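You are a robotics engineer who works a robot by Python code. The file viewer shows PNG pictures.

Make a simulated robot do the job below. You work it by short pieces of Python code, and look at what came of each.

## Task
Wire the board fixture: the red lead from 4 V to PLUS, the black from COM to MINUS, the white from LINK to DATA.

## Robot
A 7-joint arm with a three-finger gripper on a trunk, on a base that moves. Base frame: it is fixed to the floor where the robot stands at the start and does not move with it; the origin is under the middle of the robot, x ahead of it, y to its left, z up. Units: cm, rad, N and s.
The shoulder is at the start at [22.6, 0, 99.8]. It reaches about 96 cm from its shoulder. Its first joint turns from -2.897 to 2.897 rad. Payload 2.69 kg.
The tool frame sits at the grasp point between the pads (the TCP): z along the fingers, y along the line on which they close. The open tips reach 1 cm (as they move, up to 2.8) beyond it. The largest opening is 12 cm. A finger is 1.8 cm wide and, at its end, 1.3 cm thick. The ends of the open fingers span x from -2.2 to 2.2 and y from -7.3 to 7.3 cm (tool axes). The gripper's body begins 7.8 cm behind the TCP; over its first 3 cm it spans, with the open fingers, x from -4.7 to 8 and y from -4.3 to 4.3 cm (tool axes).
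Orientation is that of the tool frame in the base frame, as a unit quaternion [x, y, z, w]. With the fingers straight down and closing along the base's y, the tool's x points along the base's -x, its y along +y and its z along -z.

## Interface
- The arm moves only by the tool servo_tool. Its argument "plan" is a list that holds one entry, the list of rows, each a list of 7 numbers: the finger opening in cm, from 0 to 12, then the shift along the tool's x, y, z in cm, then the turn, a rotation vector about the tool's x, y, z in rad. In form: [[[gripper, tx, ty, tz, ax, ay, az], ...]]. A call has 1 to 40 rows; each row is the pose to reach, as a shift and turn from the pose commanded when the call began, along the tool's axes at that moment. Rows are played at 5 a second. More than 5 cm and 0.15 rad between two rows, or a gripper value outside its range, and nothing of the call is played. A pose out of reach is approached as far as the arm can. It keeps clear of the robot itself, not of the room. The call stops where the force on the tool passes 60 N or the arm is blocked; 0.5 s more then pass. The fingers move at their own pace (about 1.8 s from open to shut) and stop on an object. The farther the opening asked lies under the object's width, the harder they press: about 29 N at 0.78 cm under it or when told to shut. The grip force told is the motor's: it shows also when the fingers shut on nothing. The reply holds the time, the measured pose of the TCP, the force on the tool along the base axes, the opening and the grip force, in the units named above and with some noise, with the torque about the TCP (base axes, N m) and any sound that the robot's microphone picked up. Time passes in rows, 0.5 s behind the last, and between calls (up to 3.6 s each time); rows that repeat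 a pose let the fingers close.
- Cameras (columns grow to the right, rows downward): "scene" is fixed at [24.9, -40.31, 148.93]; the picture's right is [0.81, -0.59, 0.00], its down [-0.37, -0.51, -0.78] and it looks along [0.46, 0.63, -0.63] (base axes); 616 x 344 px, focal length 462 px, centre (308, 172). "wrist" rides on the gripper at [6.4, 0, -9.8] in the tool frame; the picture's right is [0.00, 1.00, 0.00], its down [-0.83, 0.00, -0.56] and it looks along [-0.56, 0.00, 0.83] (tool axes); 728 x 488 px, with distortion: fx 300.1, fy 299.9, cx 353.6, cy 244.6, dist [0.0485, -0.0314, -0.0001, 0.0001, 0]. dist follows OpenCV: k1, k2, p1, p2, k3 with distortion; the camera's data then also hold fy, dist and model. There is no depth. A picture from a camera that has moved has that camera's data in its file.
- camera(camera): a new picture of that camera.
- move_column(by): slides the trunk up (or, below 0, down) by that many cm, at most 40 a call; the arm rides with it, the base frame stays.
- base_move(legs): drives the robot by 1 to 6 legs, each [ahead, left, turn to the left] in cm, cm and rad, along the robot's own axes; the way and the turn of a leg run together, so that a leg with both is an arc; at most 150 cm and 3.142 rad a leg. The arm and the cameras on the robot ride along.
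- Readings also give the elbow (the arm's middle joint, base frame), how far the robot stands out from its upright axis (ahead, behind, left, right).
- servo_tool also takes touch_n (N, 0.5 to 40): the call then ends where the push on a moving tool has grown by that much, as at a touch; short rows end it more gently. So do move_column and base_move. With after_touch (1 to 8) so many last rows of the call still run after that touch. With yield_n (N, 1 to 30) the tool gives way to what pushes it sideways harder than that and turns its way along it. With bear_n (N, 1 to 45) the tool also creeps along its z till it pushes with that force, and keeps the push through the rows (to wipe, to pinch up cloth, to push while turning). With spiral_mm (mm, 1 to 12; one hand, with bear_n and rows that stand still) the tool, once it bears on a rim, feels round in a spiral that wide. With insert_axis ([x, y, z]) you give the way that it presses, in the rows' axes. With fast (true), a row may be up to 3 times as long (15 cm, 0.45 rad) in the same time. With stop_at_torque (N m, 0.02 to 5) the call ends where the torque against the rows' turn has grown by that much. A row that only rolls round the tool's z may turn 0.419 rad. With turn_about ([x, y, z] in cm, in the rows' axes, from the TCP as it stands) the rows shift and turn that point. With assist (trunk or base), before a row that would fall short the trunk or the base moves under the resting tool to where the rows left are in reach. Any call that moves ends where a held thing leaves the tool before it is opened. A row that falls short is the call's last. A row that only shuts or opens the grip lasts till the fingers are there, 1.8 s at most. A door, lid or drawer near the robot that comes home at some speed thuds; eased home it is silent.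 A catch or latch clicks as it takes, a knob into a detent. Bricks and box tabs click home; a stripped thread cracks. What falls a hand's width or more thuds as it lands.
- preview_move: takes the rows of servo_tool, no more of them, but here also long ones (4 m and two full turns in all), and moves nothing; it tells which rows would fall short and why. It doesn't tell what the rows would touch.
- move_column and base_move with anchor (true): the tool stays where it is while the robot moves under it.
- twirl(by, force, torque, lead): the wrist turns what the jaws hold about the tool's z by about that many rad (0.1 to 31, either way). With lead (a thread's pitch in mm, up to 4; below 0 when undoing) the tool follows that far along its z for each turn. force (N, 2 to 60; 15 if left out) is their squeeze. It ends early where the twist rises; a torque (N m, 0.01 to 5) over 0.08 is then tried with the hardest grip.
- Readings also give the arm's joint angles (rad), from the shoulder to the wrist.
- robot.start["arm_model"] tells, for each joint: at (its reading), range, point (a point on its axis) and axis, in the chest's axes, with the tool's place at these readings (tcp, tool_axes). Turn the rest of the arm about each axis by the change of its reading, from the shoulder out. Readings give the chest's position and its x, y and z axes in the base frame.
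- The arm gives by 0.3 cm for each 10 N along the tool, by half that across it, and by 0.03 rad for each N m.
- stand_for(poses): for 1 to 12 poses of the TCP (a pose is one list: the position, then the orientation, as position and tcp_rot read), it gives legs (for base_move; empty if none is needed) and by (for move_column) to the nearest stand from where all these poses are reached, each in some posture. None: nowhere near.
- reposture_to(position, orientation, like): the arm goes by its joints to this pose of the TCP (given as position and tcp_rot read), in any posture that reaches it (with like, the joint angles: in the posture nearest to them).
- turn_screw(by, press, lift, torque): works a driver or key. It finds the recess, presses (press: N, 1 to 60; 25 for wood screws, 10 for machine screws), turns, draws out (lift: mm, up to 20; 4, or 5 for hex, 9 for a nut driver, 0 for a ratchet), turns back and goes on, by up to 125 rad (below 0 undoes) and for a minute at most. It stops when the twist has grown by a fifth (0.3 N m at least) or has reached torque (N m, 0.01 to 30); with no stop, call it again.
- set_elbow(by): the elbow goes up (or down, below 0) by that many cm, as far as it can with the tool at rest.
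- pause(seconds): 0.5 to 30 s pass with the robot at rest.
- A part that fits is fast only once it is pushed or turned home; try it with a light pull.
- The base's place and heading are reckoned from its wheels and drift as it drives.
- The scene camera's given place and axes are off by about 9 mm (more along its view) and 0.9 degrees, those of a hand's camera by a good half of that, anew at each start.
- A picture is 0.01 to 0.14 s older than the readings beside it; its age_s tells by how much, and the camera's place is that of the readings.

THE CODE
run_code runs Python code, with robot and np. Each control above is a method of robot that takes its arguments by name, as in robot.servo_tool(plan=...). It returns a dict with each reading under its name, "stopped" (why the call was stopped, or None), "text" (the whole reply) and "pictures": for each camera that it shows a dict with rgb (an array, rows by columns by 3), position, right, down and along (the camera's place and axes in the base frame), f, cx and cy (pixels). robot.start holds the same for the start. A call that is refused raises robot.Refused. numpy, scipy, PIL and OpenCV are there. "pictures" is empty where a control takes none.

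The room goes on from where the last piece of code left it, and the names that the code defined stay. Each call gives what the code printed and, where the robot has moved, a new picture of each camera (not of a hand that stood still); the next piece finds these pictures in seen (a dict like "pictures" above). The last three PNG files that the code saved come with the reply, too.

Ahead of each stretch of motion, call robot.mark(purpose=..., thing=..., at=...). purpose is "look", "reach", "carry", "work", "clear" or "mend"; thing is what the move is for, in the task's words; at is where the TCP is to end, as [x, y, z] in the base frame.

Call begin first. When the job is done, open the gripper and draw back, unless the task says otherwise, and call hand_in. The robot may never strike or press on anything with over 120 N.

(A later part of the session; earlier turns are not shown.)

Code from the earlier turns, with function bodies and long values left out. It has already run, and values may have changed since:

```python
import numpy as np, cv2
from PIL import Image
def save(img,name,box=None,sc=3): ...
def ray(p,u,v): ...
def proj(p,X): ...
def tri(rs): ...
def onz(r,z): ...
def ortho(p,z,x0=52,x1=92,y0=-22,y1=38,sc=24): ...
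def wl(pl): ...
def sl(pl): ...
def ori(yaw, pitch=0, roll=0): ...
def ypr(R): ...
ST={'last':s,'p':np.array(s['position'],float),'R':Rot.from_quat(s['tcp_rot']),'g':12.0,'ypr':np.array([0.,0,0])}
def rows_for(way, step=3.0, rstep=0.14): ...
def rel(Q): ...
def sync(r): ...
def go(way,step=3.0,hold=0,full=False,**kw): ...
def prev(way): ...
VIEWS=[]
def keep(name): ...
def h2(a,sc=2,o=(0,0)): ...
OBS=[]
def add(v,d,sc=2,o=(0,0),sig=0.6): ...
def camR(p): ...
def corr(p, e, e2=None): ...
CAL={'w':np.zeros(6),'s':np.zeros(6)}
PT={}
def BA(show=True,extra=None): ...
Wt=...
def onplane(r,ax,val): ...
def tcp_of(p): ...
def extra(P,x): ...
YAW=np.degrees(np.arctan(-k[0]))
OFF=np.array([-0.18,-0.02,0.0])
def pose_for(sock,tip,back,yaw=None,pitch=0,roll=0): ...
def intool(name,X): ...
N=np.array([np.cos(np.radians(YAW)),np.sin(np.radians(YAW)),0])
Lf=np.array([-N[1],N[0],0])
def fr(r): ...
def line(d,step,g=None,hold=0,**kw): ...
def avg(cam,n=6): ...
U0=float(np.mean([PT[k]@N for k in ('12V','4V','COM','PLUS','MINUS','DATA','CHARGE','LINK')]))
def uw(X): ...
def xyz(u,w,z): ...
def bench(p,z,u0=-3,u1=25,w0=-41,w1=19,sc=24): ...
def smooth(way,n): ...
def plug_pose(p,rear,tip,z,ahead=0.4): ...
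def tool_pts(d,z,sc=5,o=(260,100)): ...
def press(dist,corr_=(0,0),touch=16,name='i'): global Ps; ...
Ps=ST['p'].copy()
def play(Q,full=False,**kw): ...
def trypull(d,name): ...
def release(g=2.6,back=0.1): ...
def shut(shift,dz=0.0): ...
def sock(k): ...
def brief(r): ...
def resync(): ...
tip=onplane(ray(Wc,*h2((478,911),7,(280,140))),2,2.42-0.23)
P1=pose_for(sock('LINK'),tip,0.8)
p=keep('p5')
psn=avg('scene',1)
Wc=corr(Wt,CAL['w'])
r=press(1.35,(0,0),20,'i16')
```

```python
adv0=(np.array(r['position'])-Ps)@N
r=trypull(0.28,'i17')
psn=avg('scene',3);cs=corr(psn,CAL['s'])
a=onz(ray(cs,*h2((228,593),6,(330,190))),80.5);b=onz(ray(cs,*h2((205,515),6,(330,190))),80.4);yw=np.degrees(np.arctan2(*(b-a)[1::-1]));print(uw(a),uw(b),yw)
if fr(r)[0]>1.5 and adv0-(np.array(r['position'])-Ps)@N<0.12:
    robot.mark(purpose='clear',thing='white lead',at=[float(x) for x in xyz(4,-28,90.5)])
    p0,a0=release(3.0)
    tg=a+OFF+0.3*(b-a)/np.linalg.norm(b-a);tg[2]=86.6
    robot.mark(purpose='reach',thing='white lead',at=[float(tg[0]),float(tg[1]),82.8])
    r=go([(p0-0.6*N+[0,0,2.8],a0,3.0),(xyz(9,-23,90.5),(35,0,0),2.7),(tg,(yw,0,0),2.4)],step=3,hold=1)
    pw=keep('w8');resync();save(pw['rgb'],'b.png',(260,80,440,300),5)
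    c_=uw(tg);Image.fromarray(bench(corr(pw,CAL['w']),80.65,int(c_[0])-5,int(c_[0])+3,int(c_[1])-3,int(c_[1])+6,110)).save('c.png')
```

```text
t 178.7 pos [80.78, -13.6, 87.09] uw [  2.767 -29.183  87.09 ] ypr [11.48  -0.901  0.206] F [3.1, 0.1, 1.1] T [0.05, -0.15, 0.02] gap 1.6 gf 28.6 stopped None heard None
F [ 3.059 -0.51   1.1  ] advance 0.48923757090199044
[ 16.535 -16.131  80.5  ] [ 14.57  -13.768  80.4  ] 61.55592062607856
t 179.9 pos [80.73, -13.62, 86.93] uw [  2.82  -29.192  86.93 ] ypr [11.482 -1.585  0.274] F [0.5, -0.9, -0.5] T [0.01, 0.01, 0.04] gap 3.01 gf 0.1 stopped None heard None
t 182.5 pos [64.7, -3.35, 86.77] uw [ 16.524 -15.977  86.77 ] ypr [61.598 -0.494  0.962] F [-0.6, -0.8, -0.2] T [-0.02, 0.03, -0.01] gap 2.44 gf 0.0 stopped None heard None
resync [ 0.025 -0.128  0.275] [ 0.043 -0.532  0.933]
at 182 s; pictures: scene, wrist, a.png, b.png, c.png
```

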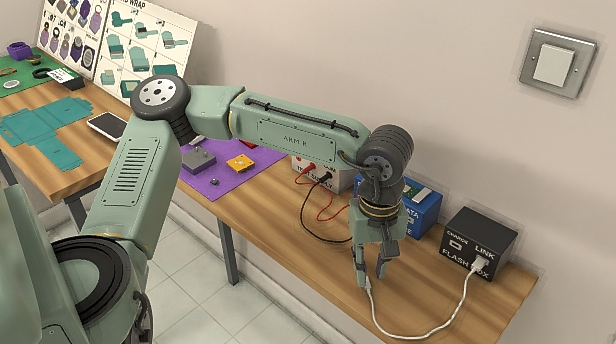

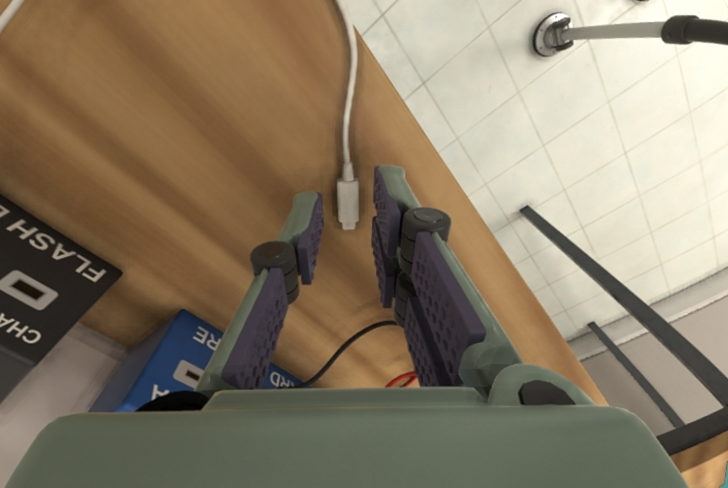

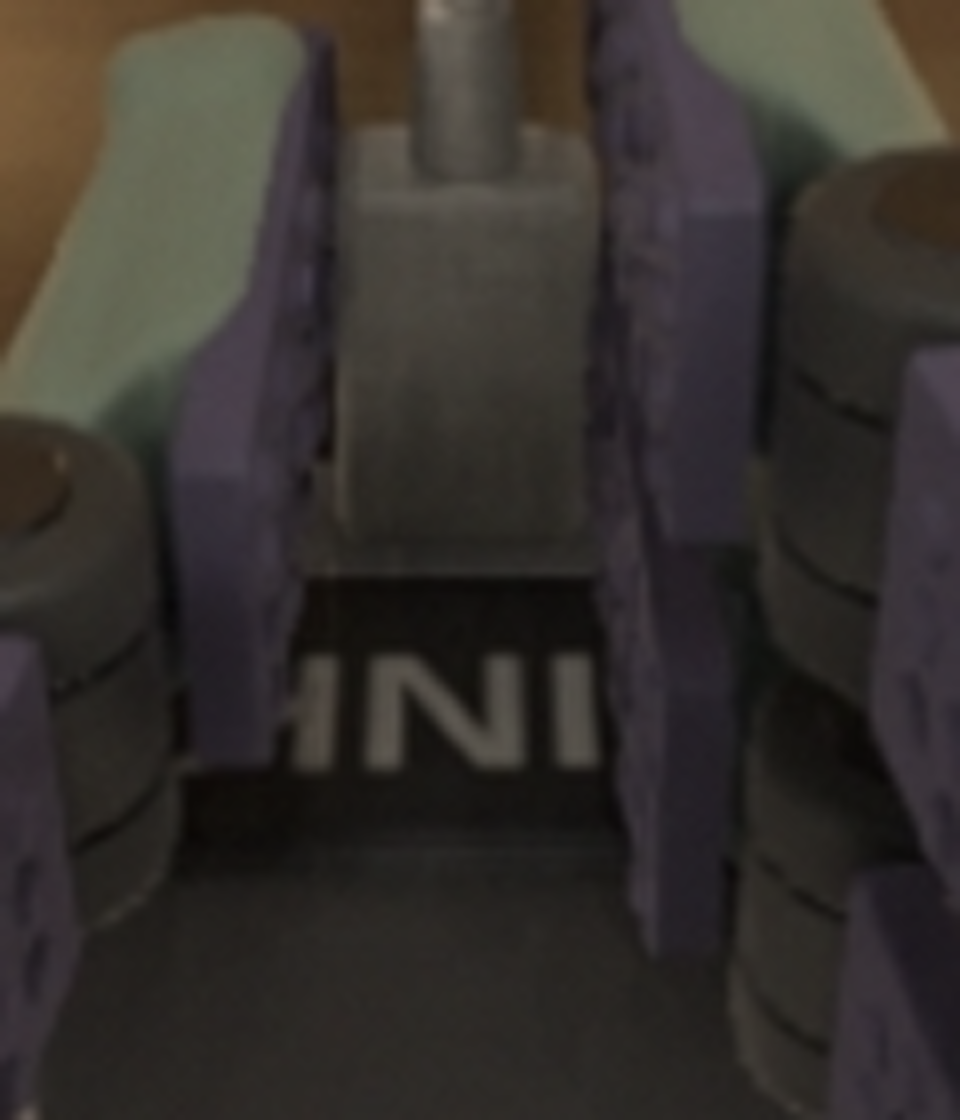

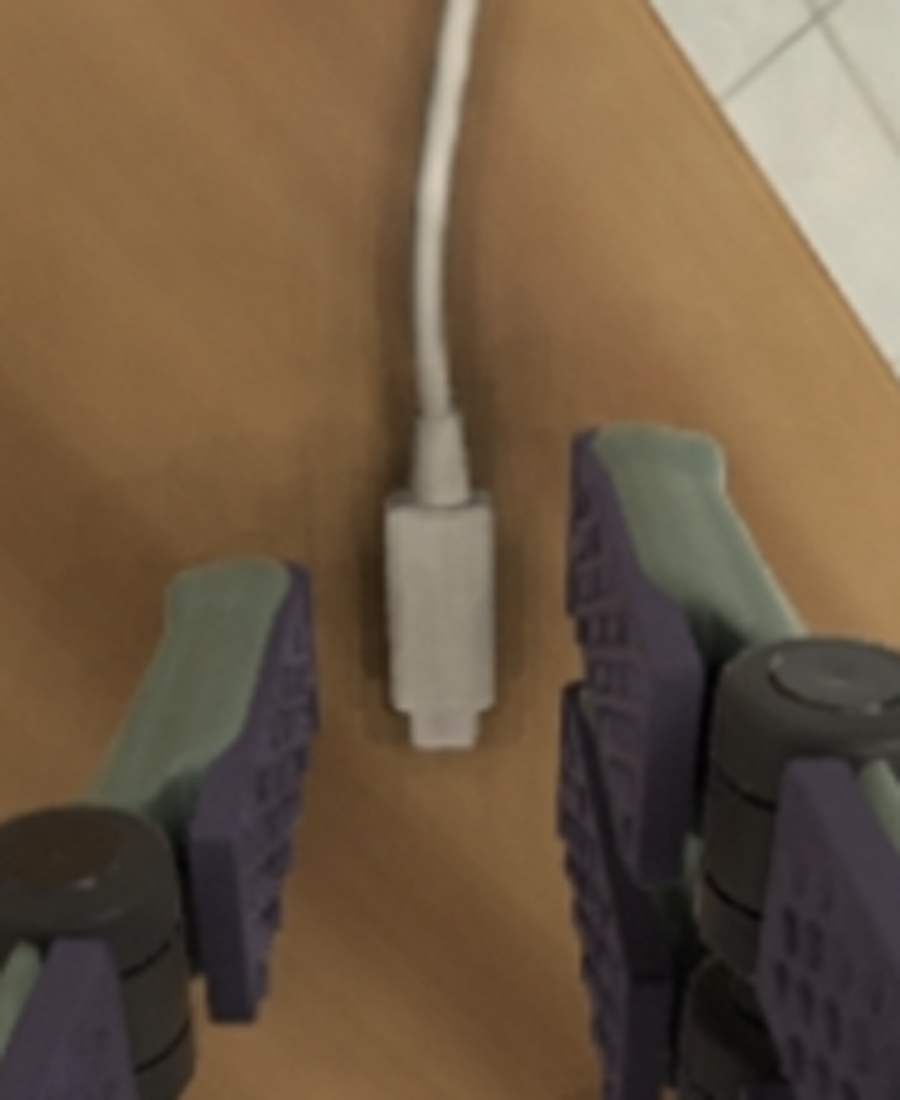

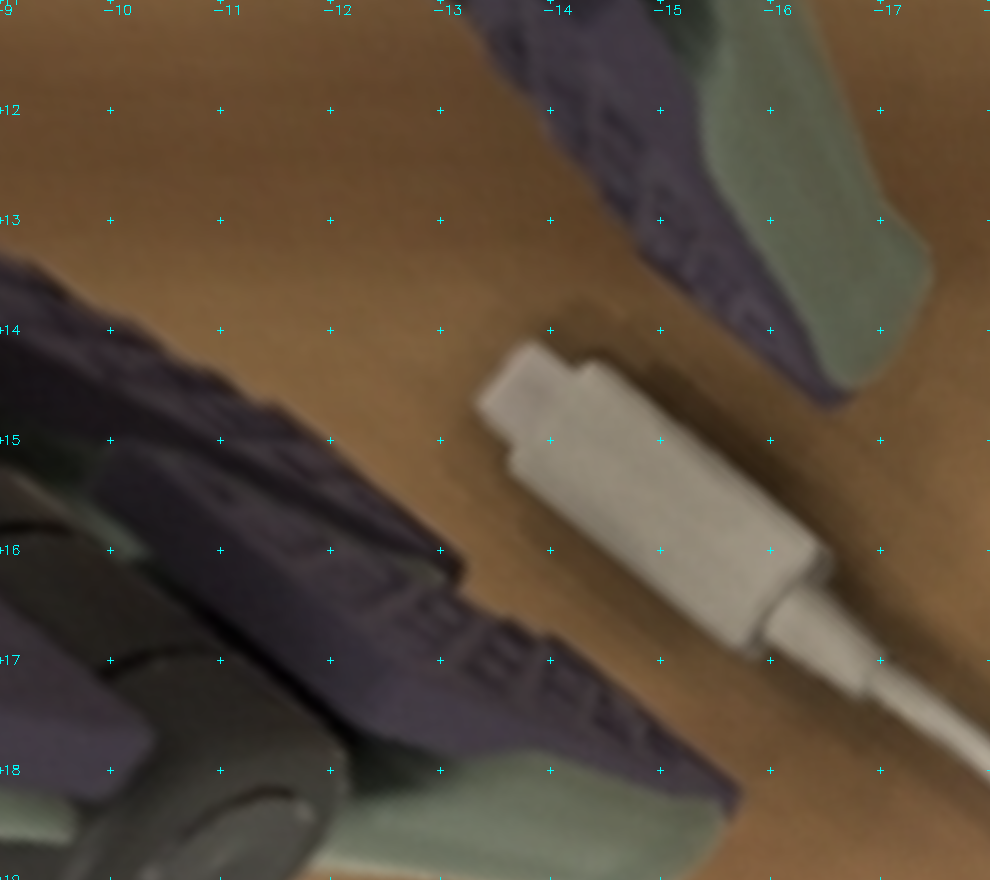

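```python
X,yaw=plug_pose(pw,h2((439,510),5,(260,80)),h2((443,711),5,(260,80)),80.62,0.28)
tg=X+OFF*0.5;tg[2]=82.45
r=go([(tg+[0,0,1.3],(yaw,0,0),2.0)],step=1.5)
r=line([0,0,-1.3],0.25,touch_n=2.5)
pw=keep('w9');save(pw['rgb'],'a.png',(260,100,440,320),5);print(tcp_of(pw)[0],ST['p'])
```

```text
rear [ 16.415 -16.047  80.62 ] tip [ 14.704 -13.947  80.62 ] len 2.71 yaw 62.1
t 183.5 pos [64.93, -3.0, 83.83] uw [ 16.23  -15.679  83.83 ] ypr [62.105 -0.274  0.433] F [0.1, 1.6, 0.1] T [-0.02, 0.03, -0.01] gap 2.03 gf 0.1 stopped None heard None
t: 185.3
position: [64.85, -3.01, 82.76]
tcp_rot: [-0.516, 0.857, 0.002, -0.004]
force: [0.5, 0.6, 0.9]
ft_torque: [-0.01, 0.0, 0.03]
finger_gap: 2.03
gripper_force: 0.0
joint angles: [-0.974, 1.796, 1.539, 2.061, -1.791, -1.496, -2.168]
elbow: [45.18, 27.3, 108.36]
joints allow a turn about the tool's z of: [5.061, -0.873]
trunk travel left (down, up): [-58.0, 3.3]
robot x, y, heading: [-0.15, -0.3, -0.0]
stands out: [70.0, 30.6, 34.0, 30.6]
chest position: [12.64, -0.07, 100.23]
chest axes: [[1.0, 0.0, 0.0], [0.0, 1.0, 0.0], [0.0, 0.0, 1.0]]
stopped in row 6: the force on the tool changed by as much as was asked; the commanded pose now lies on the row's line, as far along as the tool got
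[64.955 -3.173 82.87 ] [64.861 -3.16  82.759]
at 185 s; pictures: scene, wrist, a.png
```

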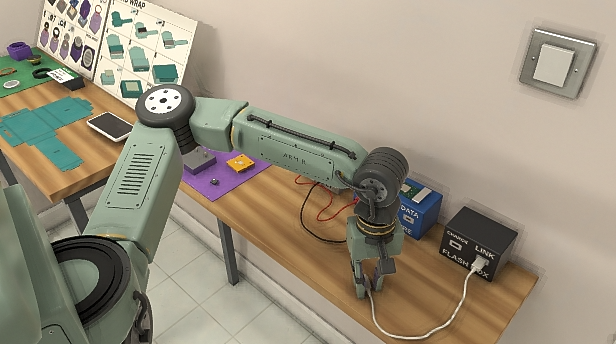

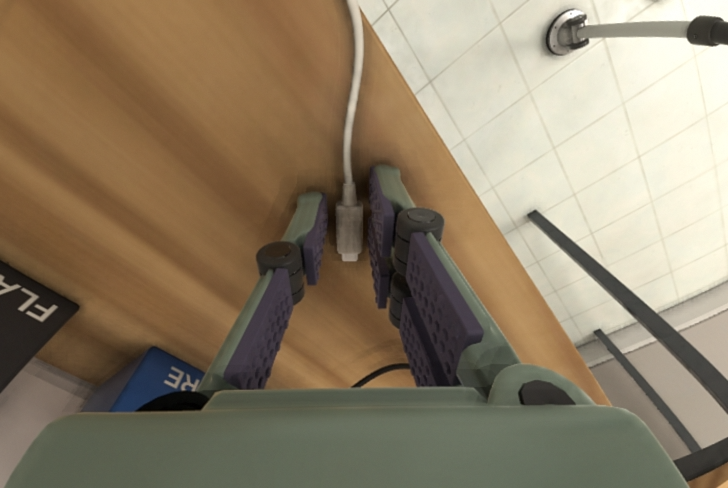

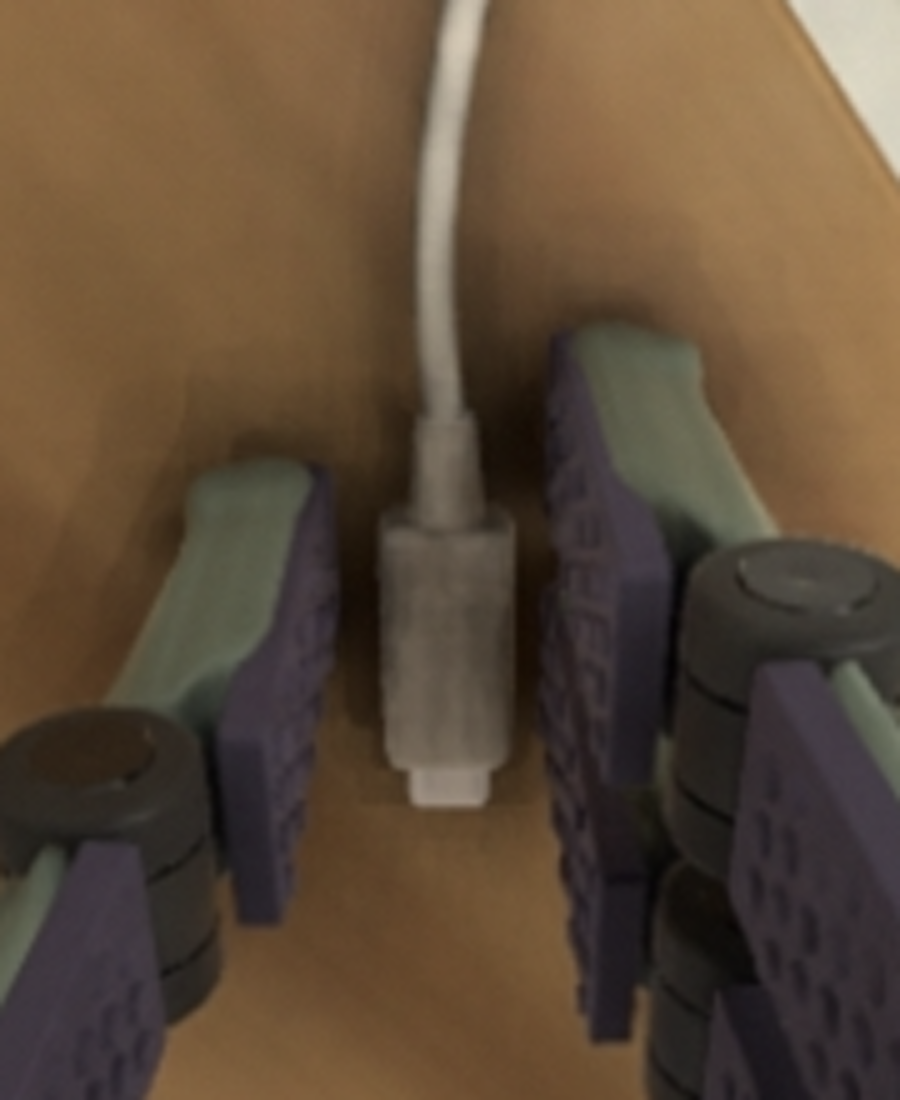

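```python
tool_pts({'rear top':(447,535),'front top':(449,768)},2.16);tool_pts({'tip top':(449,806)},2.35)
fx=onplane(ray(Wc,*h2((449,768),5,(260,100))),2,2.16)[0]
r=shut((float(np.clip(fx+2.45,-0.25,0.25)),0.06),-0.05)
pw=keep('w10');save(pw['rgb'],'a.png',(280,140,420,300),7);print(tcp_of(pw)[0],ST['p'])
```

```text
rear top [0.392 0.056 2.16 ]
front top [-2.287  0.06   2.16 ]
tip top [-2.919  0.057  2.35 ]
t 186.3 pos [64.99, -3.36, 82.76] uw [ 16.241 -16.044  82.76 ] ypr [62.105 -0.274  0.433] F [-0.6, -0.3, 0.1] T [0.01, 0.04, 0.0] gap 1.31 gf 29.1 stopped None heard None
[64.965 -3.297 82.785] [64.732 -3.275 82.709]
at 186 s; pictures: scene, wrist, a.png
```

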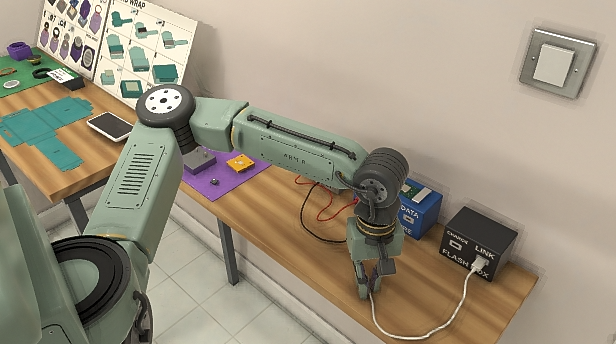

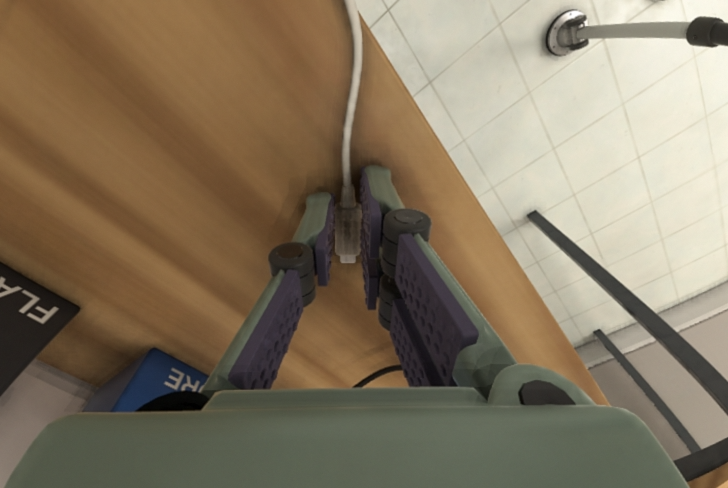

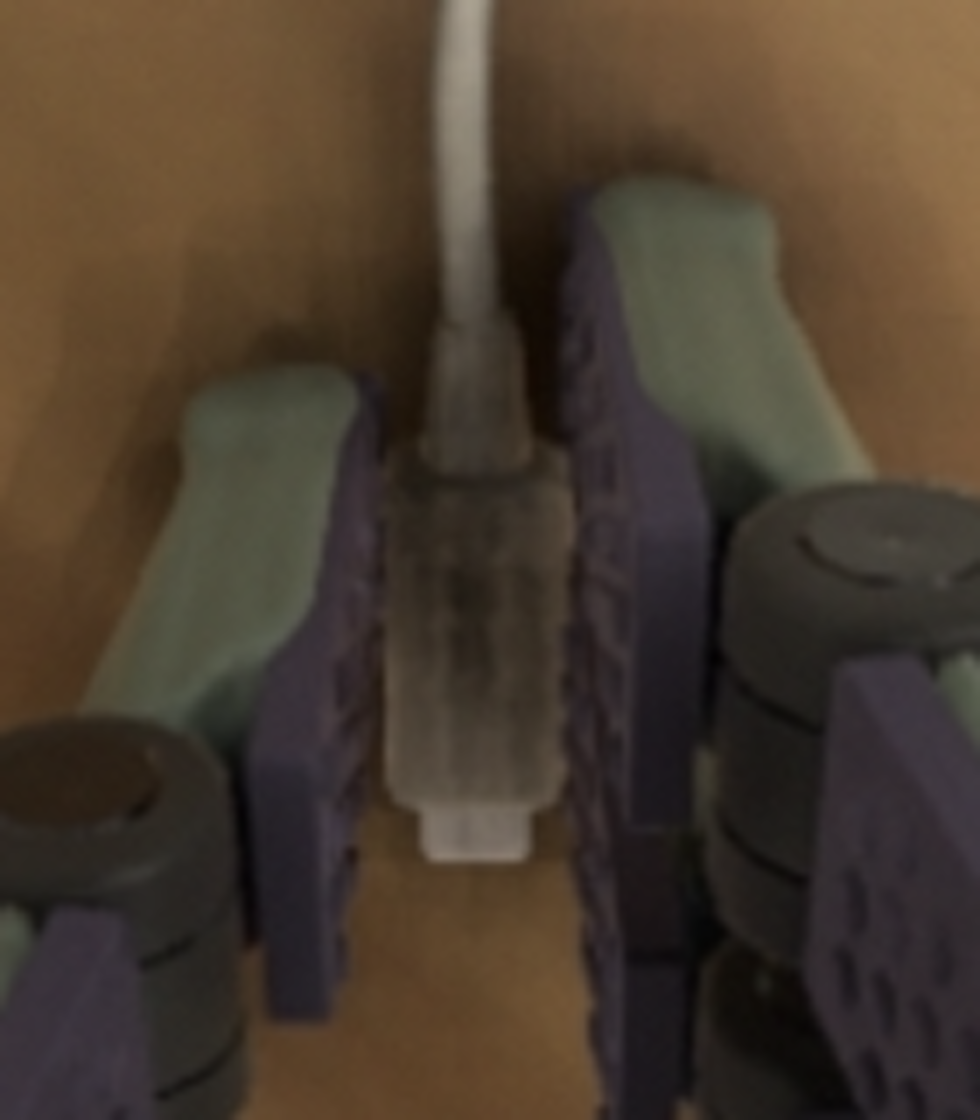

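```python
resync()
tip=onplane(ray(Wc,*h2((476,863),7,(280,140))),2,2.45-0.13);tip[2]=2.45;print(tip)
ZS=84.54
P1=pose_for(sock('DATA'),tip,0.7);print(uw(P1))
robot.mark(purpose='carry',thing='white lead',at=[float(x) for x in P1])
r=go([(xyz(15,-15.6,85.8),(56,0,0),0),(xyz(10,-14,87.6),(26,0,0),0),(xyz(6,-13.4,87.1),(YAW+1,0,0),0),(P1,(YAW,0,0),0)],step=1.8,hold=1)
p=keep('p6');save(avg('wrist',4)['rgb'],'a.png',(305,210,395,310),11)
psn=avg('scene',1);save(psn['rgb'],'b.png',(330,170,540,344),6)
print(tcp_of(p)[0],ST['p'])
```

```text
resync [ 0.155 -0.063  0.063] [-0.045 -0.21   0.424]
[-3.034 -0.042  2.45 ]
[  3.904 -13.399  86.99 ]
t 189.1 pos [76.26, 1.9, 87.04] uw [  4.159 -13.097  87.04 ] ypr [11.364  0.251  0.205] F [0.3, 0.4, 0.6] T [0.01, 0.03, 0.02] gap 1.31 gf 29.4 stopped None heard None
[76.318  1.86  87.034] [76.569  1.654 86.99 ]
at 189 s; pictures: scene, wrist, a.png, b.png
```

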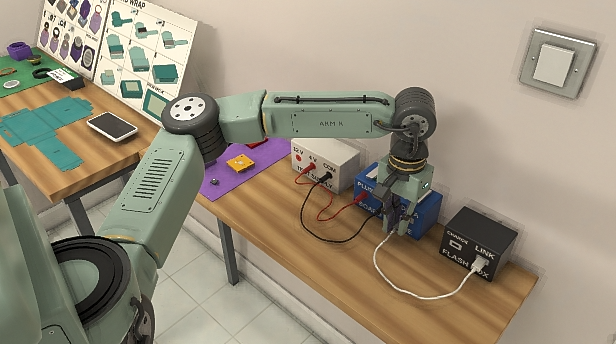

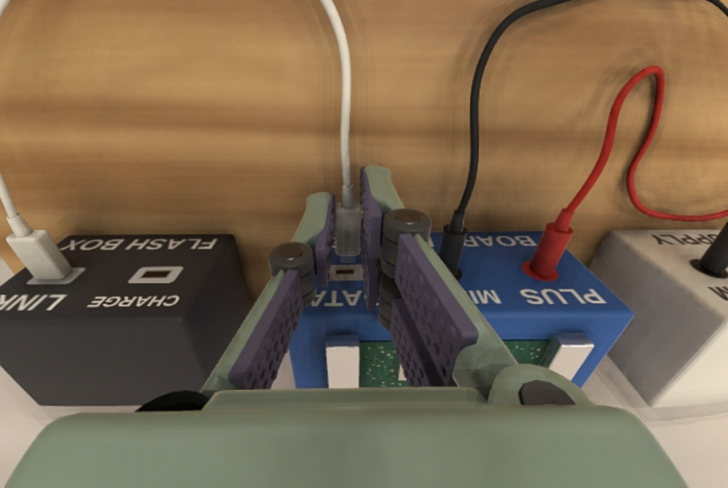

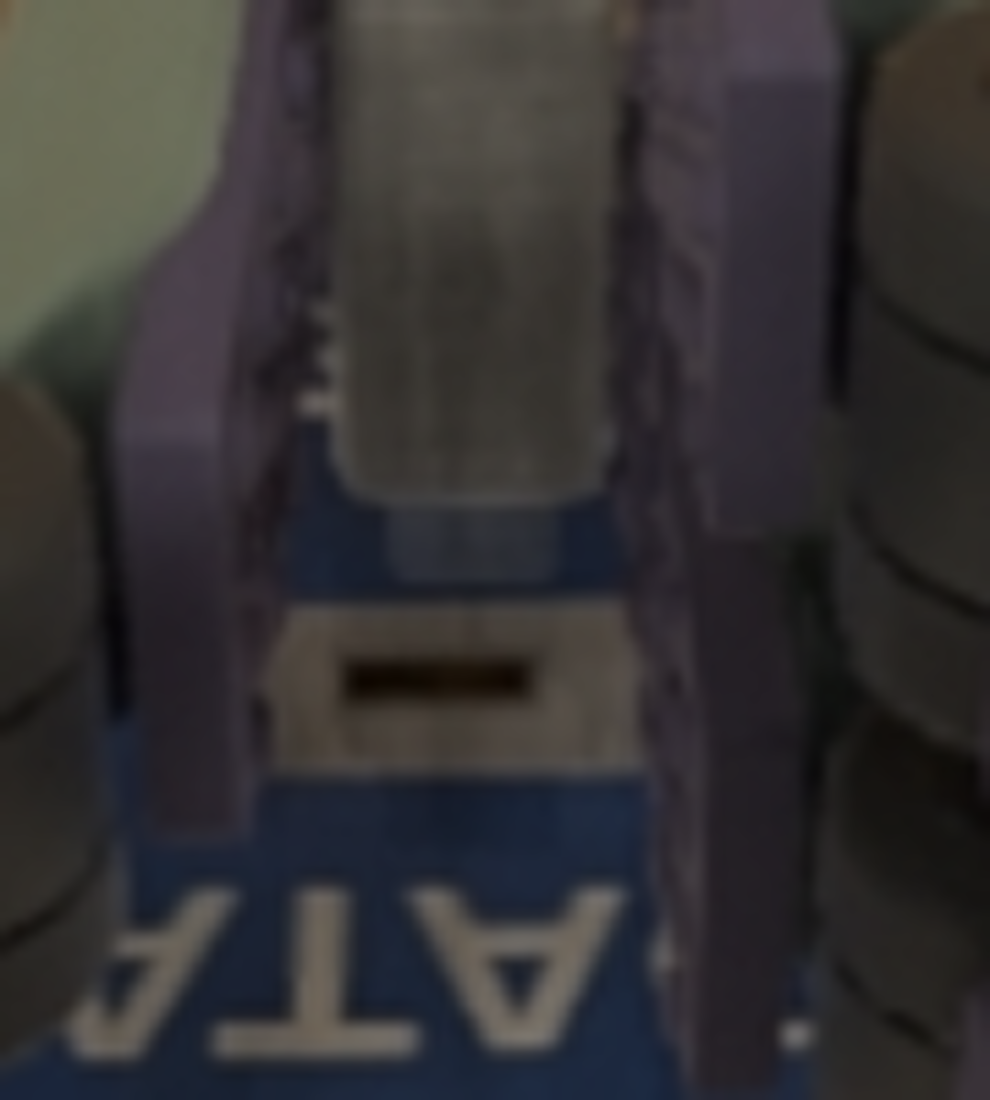

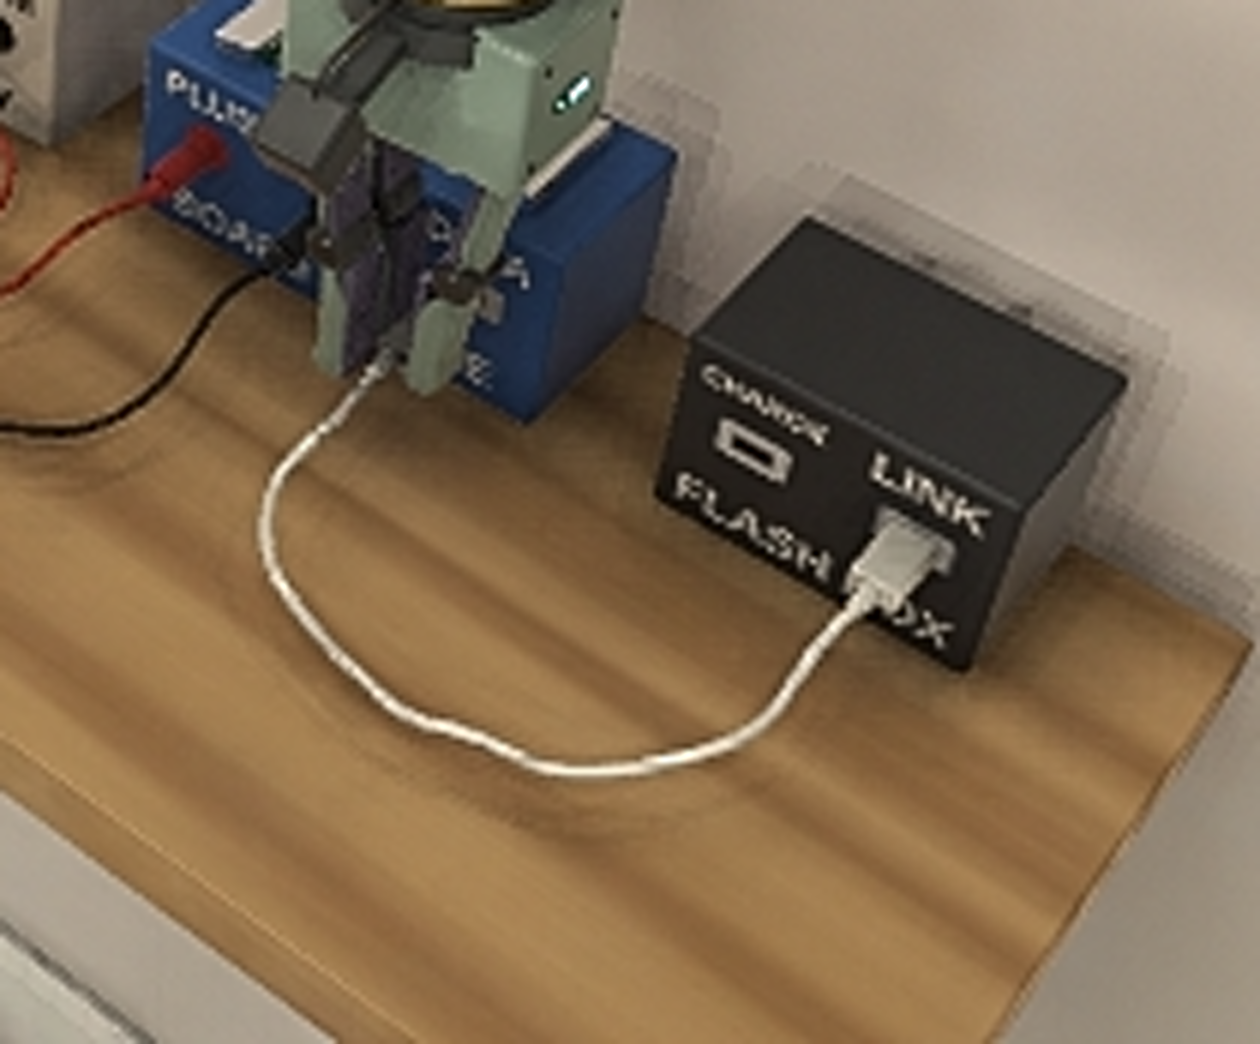

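```python
sl_=h2((439.5,680.5),11,(305,210));print('slot at plug height',onplane(ray(Wc,*sl_),2,2.45),'tip',onplane(ray(Wc,*h2((473,585),11,(305,210))),2,2.32))
print('model',intool if False else '',(lambda c:(camR(c)*camR(Wc).inv()))(corr(p,CAL['w'])).inv().apply(sock('DATA')-corr(p,CAL['w'])['position'])+Wc['position'])
# rectify the face plane in this and earlier close views, to compare
def face(p,w0=-32,w1=3,z0=79.5,z1=88.5,sc=40,u=0.0):
    Wg,Zg=np.meshgrid(np.arange(w1,w0,-1/sc),np.arange(z1,z0,-1/sc))
    P=(U0-u)*N+Wg.ravel()[:,None]*Lf+Zg.ravel()[:,None]*np.array([0,0,1.])
    uv=proj(p,P).reshape(Wg.shape+(2,)).astype(np.float32)
    im=np.ascontiguousarray(cv2.remap(p['rgb'],uv[...,0],uv[...,1],cv2.INTER_CUBIC))
    for k in ('PLUS','MINUS','DATA','CHARGE','LINK'):
        cv2.drawMarker(im,(int((w1-uw(PT[k])[1])*sc),int((z1-84.54)*sc)),(0,255,255),cv2.MARKER_CROSS,10,1)
    cv2.line(im,(0,int((z1-80)*sc)),(im.shape[1],int((z1-80)*sc)),(0,255,0),1)
    return im
V={v['name']:v['p'] for v in VIEWS}
Image.fromarray(np.vstack([face(corr(V[n],CAL['w'])) for n in ('p4','p5','p6')])).save('a.png')
save(p['rgb'],'b.png',(100,215,640,335),3)
```

```text
slot at plug height [-3.721 -0.218  2.45 ] tip [-3.025 -0.043  2.32 ]
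model  [-4.103 -0.312  2.522]
at 189 s; pictures: a.png, b.png
```

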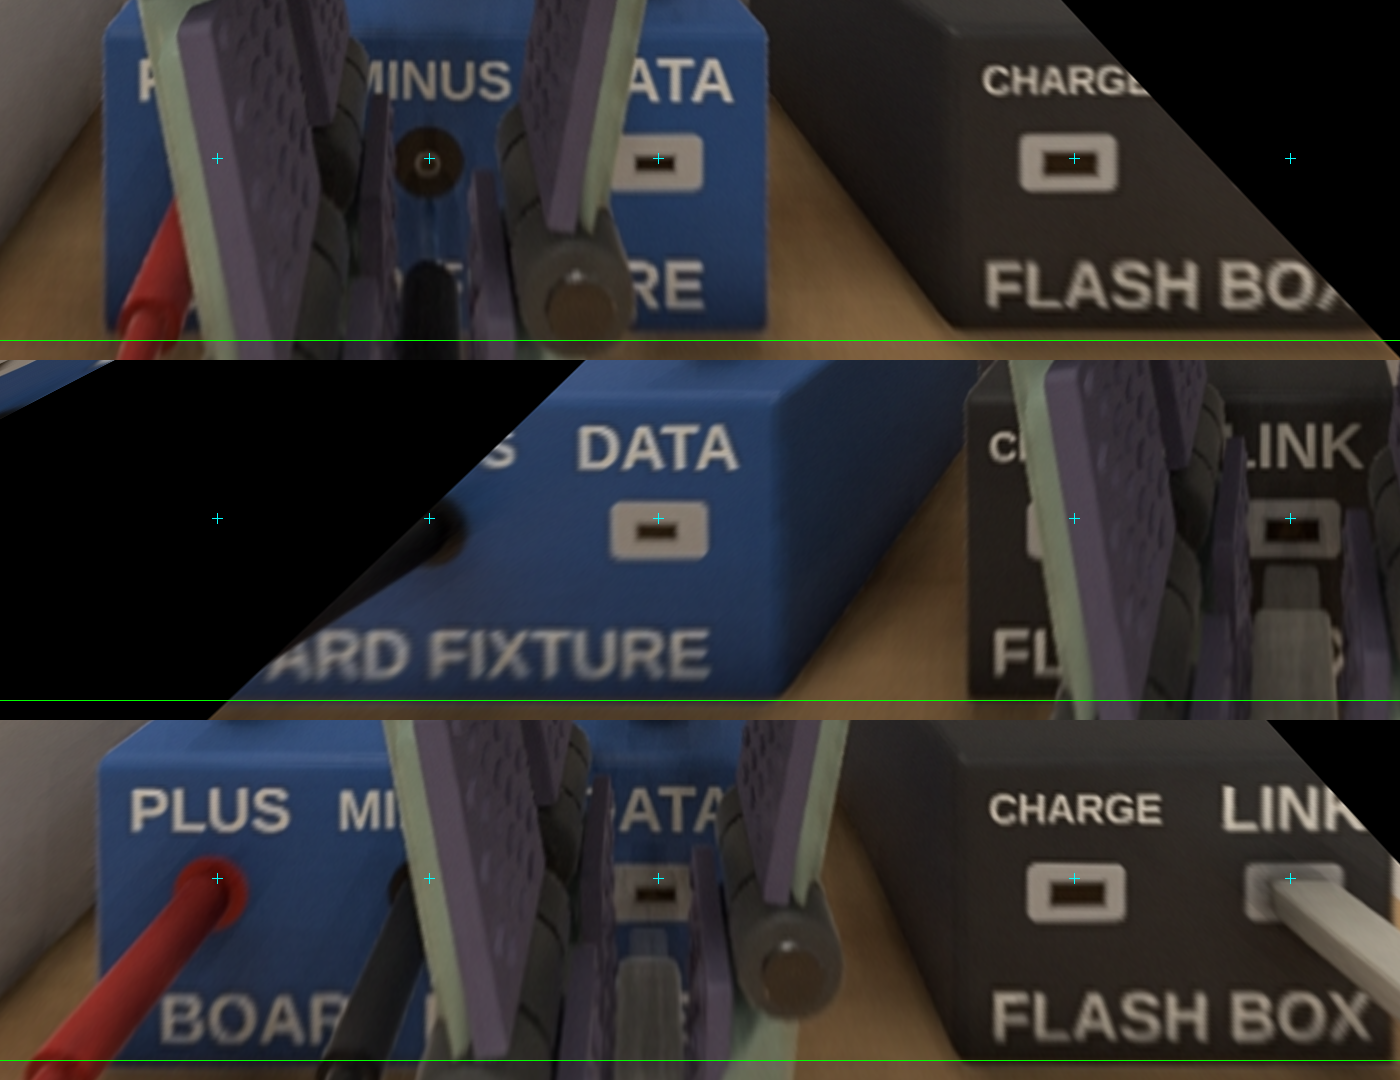

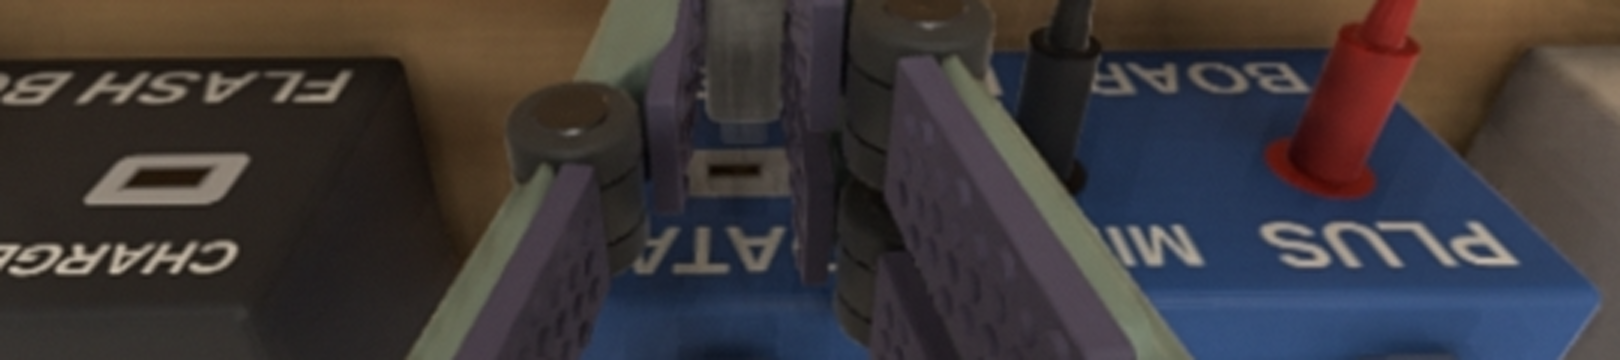

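```python
robot.mark(purpose='work',thing='white lead',at=[float(x) for x in ST['p']+1.35*N-0.17*Lf])
r=press(1.4,(-0.17,0.0),5,'i18')
save(avg('wrist',4)['rgb'],'a.png',(305,210,395,310),11)
```

```text
t: 191.0
position: [77.49, 1.84, 87.07]
tcp_rot: [-0.098, 0.995, 0.002, 0.001]
force: [0.2, -0.9, 0.2]
ft_torque: [-0.02, -0.03, -0.06]
finger_gap: 1.31
gripper_force: 28.6
joint angles: [-0.834, 1.744, 1.48, 1.576, -1.744, -1.662, -0.955]
elbow: [49.0, 23.97, 107.01]
joints allow a turn about the tool's z of: [3.84, -2.094]
trunk travel left (down, up): [-57.9, 3.4]
robot x, y, heading: [-0.14, -0.3, -0.0]
stands out: [82.5, 30.6, 30.8, 30.6]
chest position: [12.54, 0.07, 100.23]
chest axes: [[1.0, 0.0, 0.0], [0.0, 1.0, 0.0], [0.0, 0.0, 1.0]]
stopped in row 7: the force on the tool changed by as much as was asked; the commanded pose now lies on the row's line, as far along as the tool got
advance 0.9394546401109356 F [ 0.02  -0.922  0.2  ] base [0.373 0.333 0.6  ]
at 191 s; pictures: scene, wrist, a.png
```

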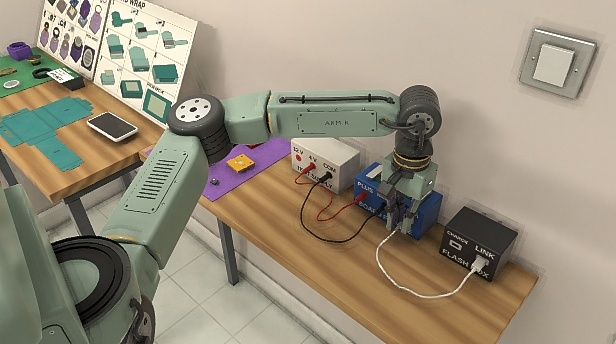

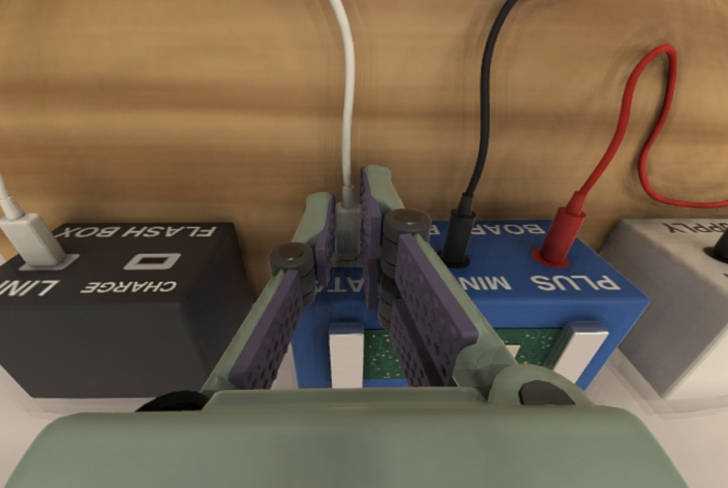

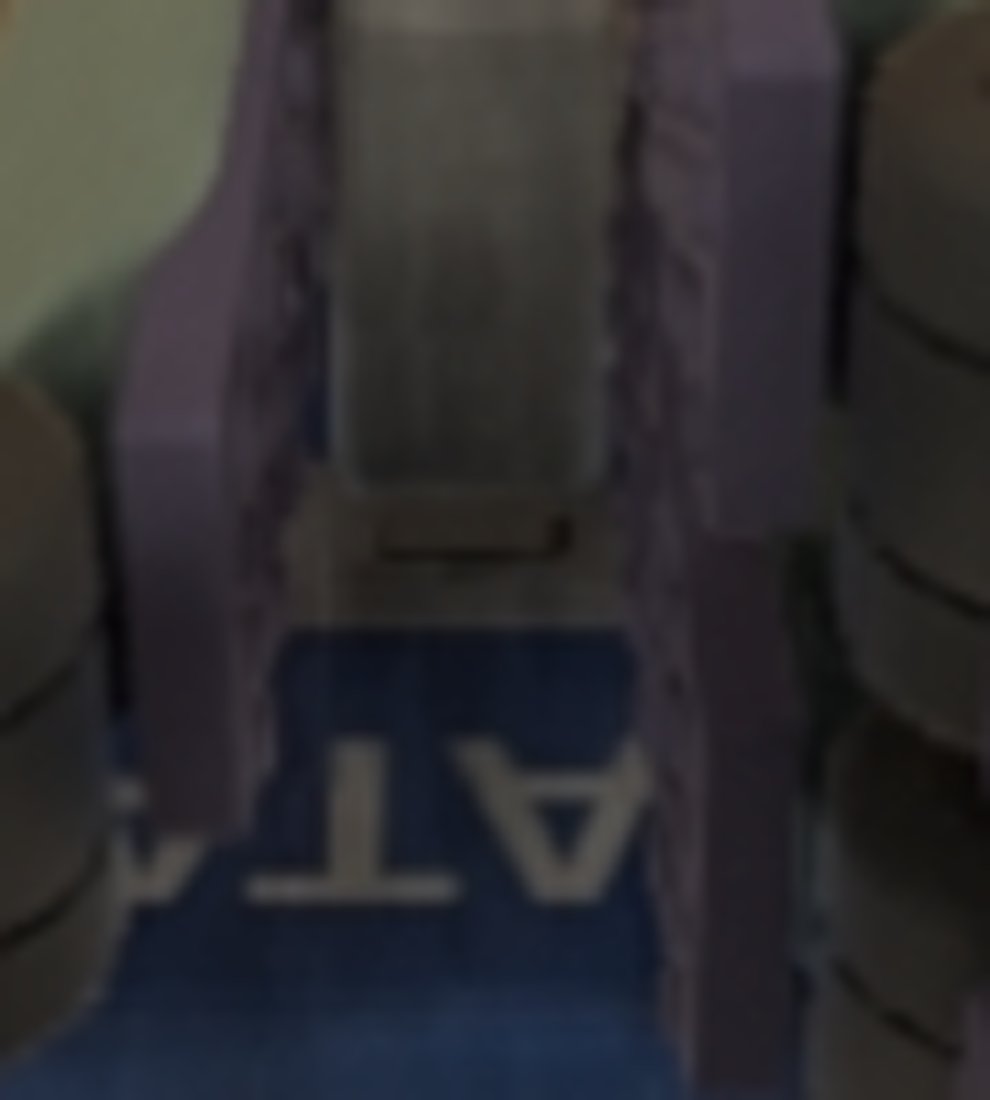

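```python
r=press(1.25,(0,0),20,'i19')
save(avg('wrist',4)['rgb'],'a.png',(305,210,395,310),11)
```

```text
t: 193.2
position: [77.91, 1.91, 87.12]
tcp_rot: [-0.1, 0.995, 0.002, -0.01]
force: [-3.4, 1.1, 2.5]
ft_torque: [0.05, -0.04, 0.11]
finger_gap: 1.31
gripper_force: 28.5
joint angles: [-0.813, 1.737, 1.48, 1.534, -1.745, -1.681, -0.935]
elbow: [49.21, 23.05, 106.74]
joints allow a turn about the tool's z of: [3.84, -2.094]
trunk travel left (down, up): [-57.9, 3.4]
robot x, y, heading: [-0.13, -0.3, -0.0]
stands out: [83.5, 30.6, 30.6, 30.6]
chest position: [12.52, 0.08, 100.24]
chest axes: [[1.0, 0.0001, 0.0005], [-0.0001, 1.0, -0.0001], [-0.0005, 0.0001, 1.0]]
heard: snap
stopped in row 8: the force on the tool changed by as much as was asked; the commanded pose now lies on the row's line, as far along as the tool got
advance 0.4242686024068473 F [-3.118  1.746  2.5  ] base [ 0.02  -0.922  0.2  ]
at 193 s; pictures: scene, wrist, a.png
```

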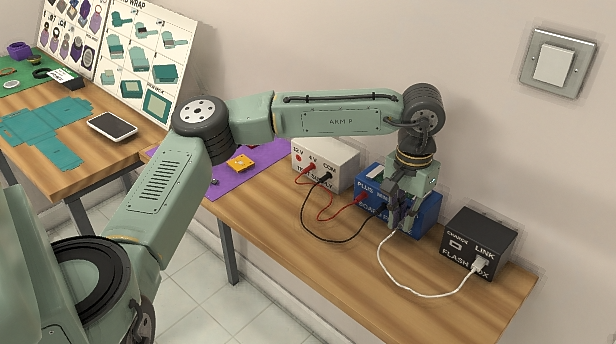

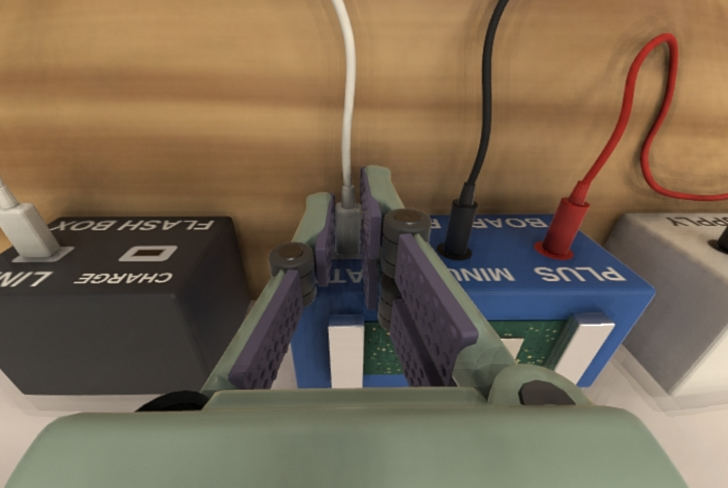

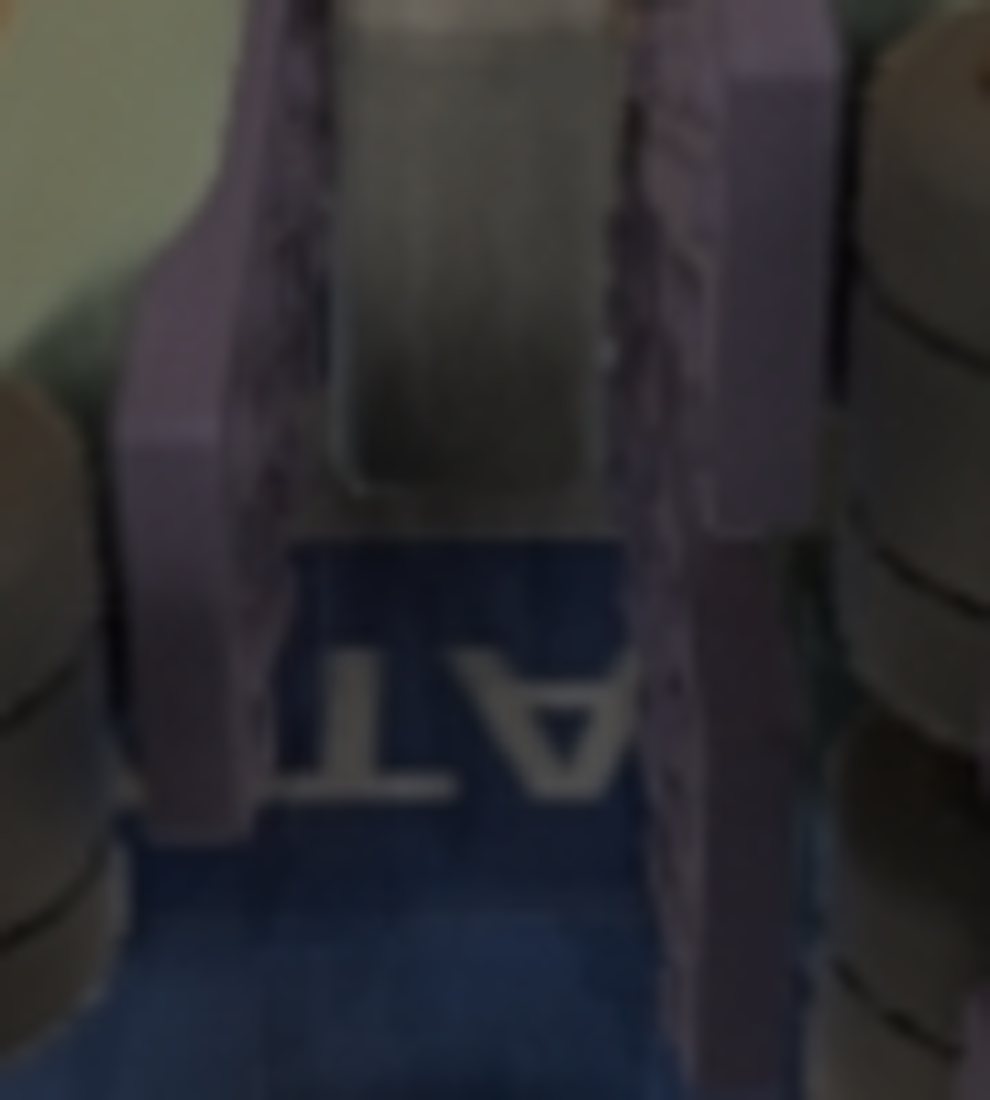

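```python
adv0=(np.array(r['position'])-Ps)@N
r=trypull(0.24,'i20')
if fr(r)[0]>1.5 and adv0-(np.array(r['position'])-Ps)@N<0.12:
    tg=xyz(17,-9,99)
    robot.mark(purpose='clear',thing='white lead',at=[float(x) for x in tg])
    p0,a0=release(2.8)
    r=go([(p0-0.6*N+[0,0,3],a0,2.8),(xyz(8,-12,95),a0,7),(tg,(YAW,0,0),12)],step=2.5,hold=2)
    pw=avg('wrist',4);psn=avg('scene',4)
    save(pw['rgb'],'b.png',(80,170,640,400),3);save(psn['rgb'],'c.png',(275,115,535,320),6)
```

```text
t 194.0 pos [77.88, 1.92, 87.1] uw [  2.566 -13.395  87.1  ] ypr [11.365 -0.559  0.171] F [3.1, 0.5, 1.5] T [0.03, -0.15, 0.05] gap 1.31 gf 28.8 stopped None heard None
F [ 3.138 -0.118  1.5  ] advance 0.3968132714239091
t 194.7 pos [77.84, 1.76, 86.88] uw [  2.637 -13.544  86.88 ] ypr [11.251 -1.027  0.101] F [-0.1, -0.4, -0.8] T [-0.05, 0.01, 0.01] gap 2.82 gf 0.1 stopped None heard None
t 197.1 pos [63.24, 3.52, 99.13] uw [16.608 -8.954 99.13 ] ypr [11.594 -0.9    0.207] F [0.9, 0.1, -0.7] T [0.03, 0.04, 0.03] gap 11.95 gf 0.0 stopped None heard None
at 197 s; pictures: scene, wrist, a.png, b.png, c.png
```

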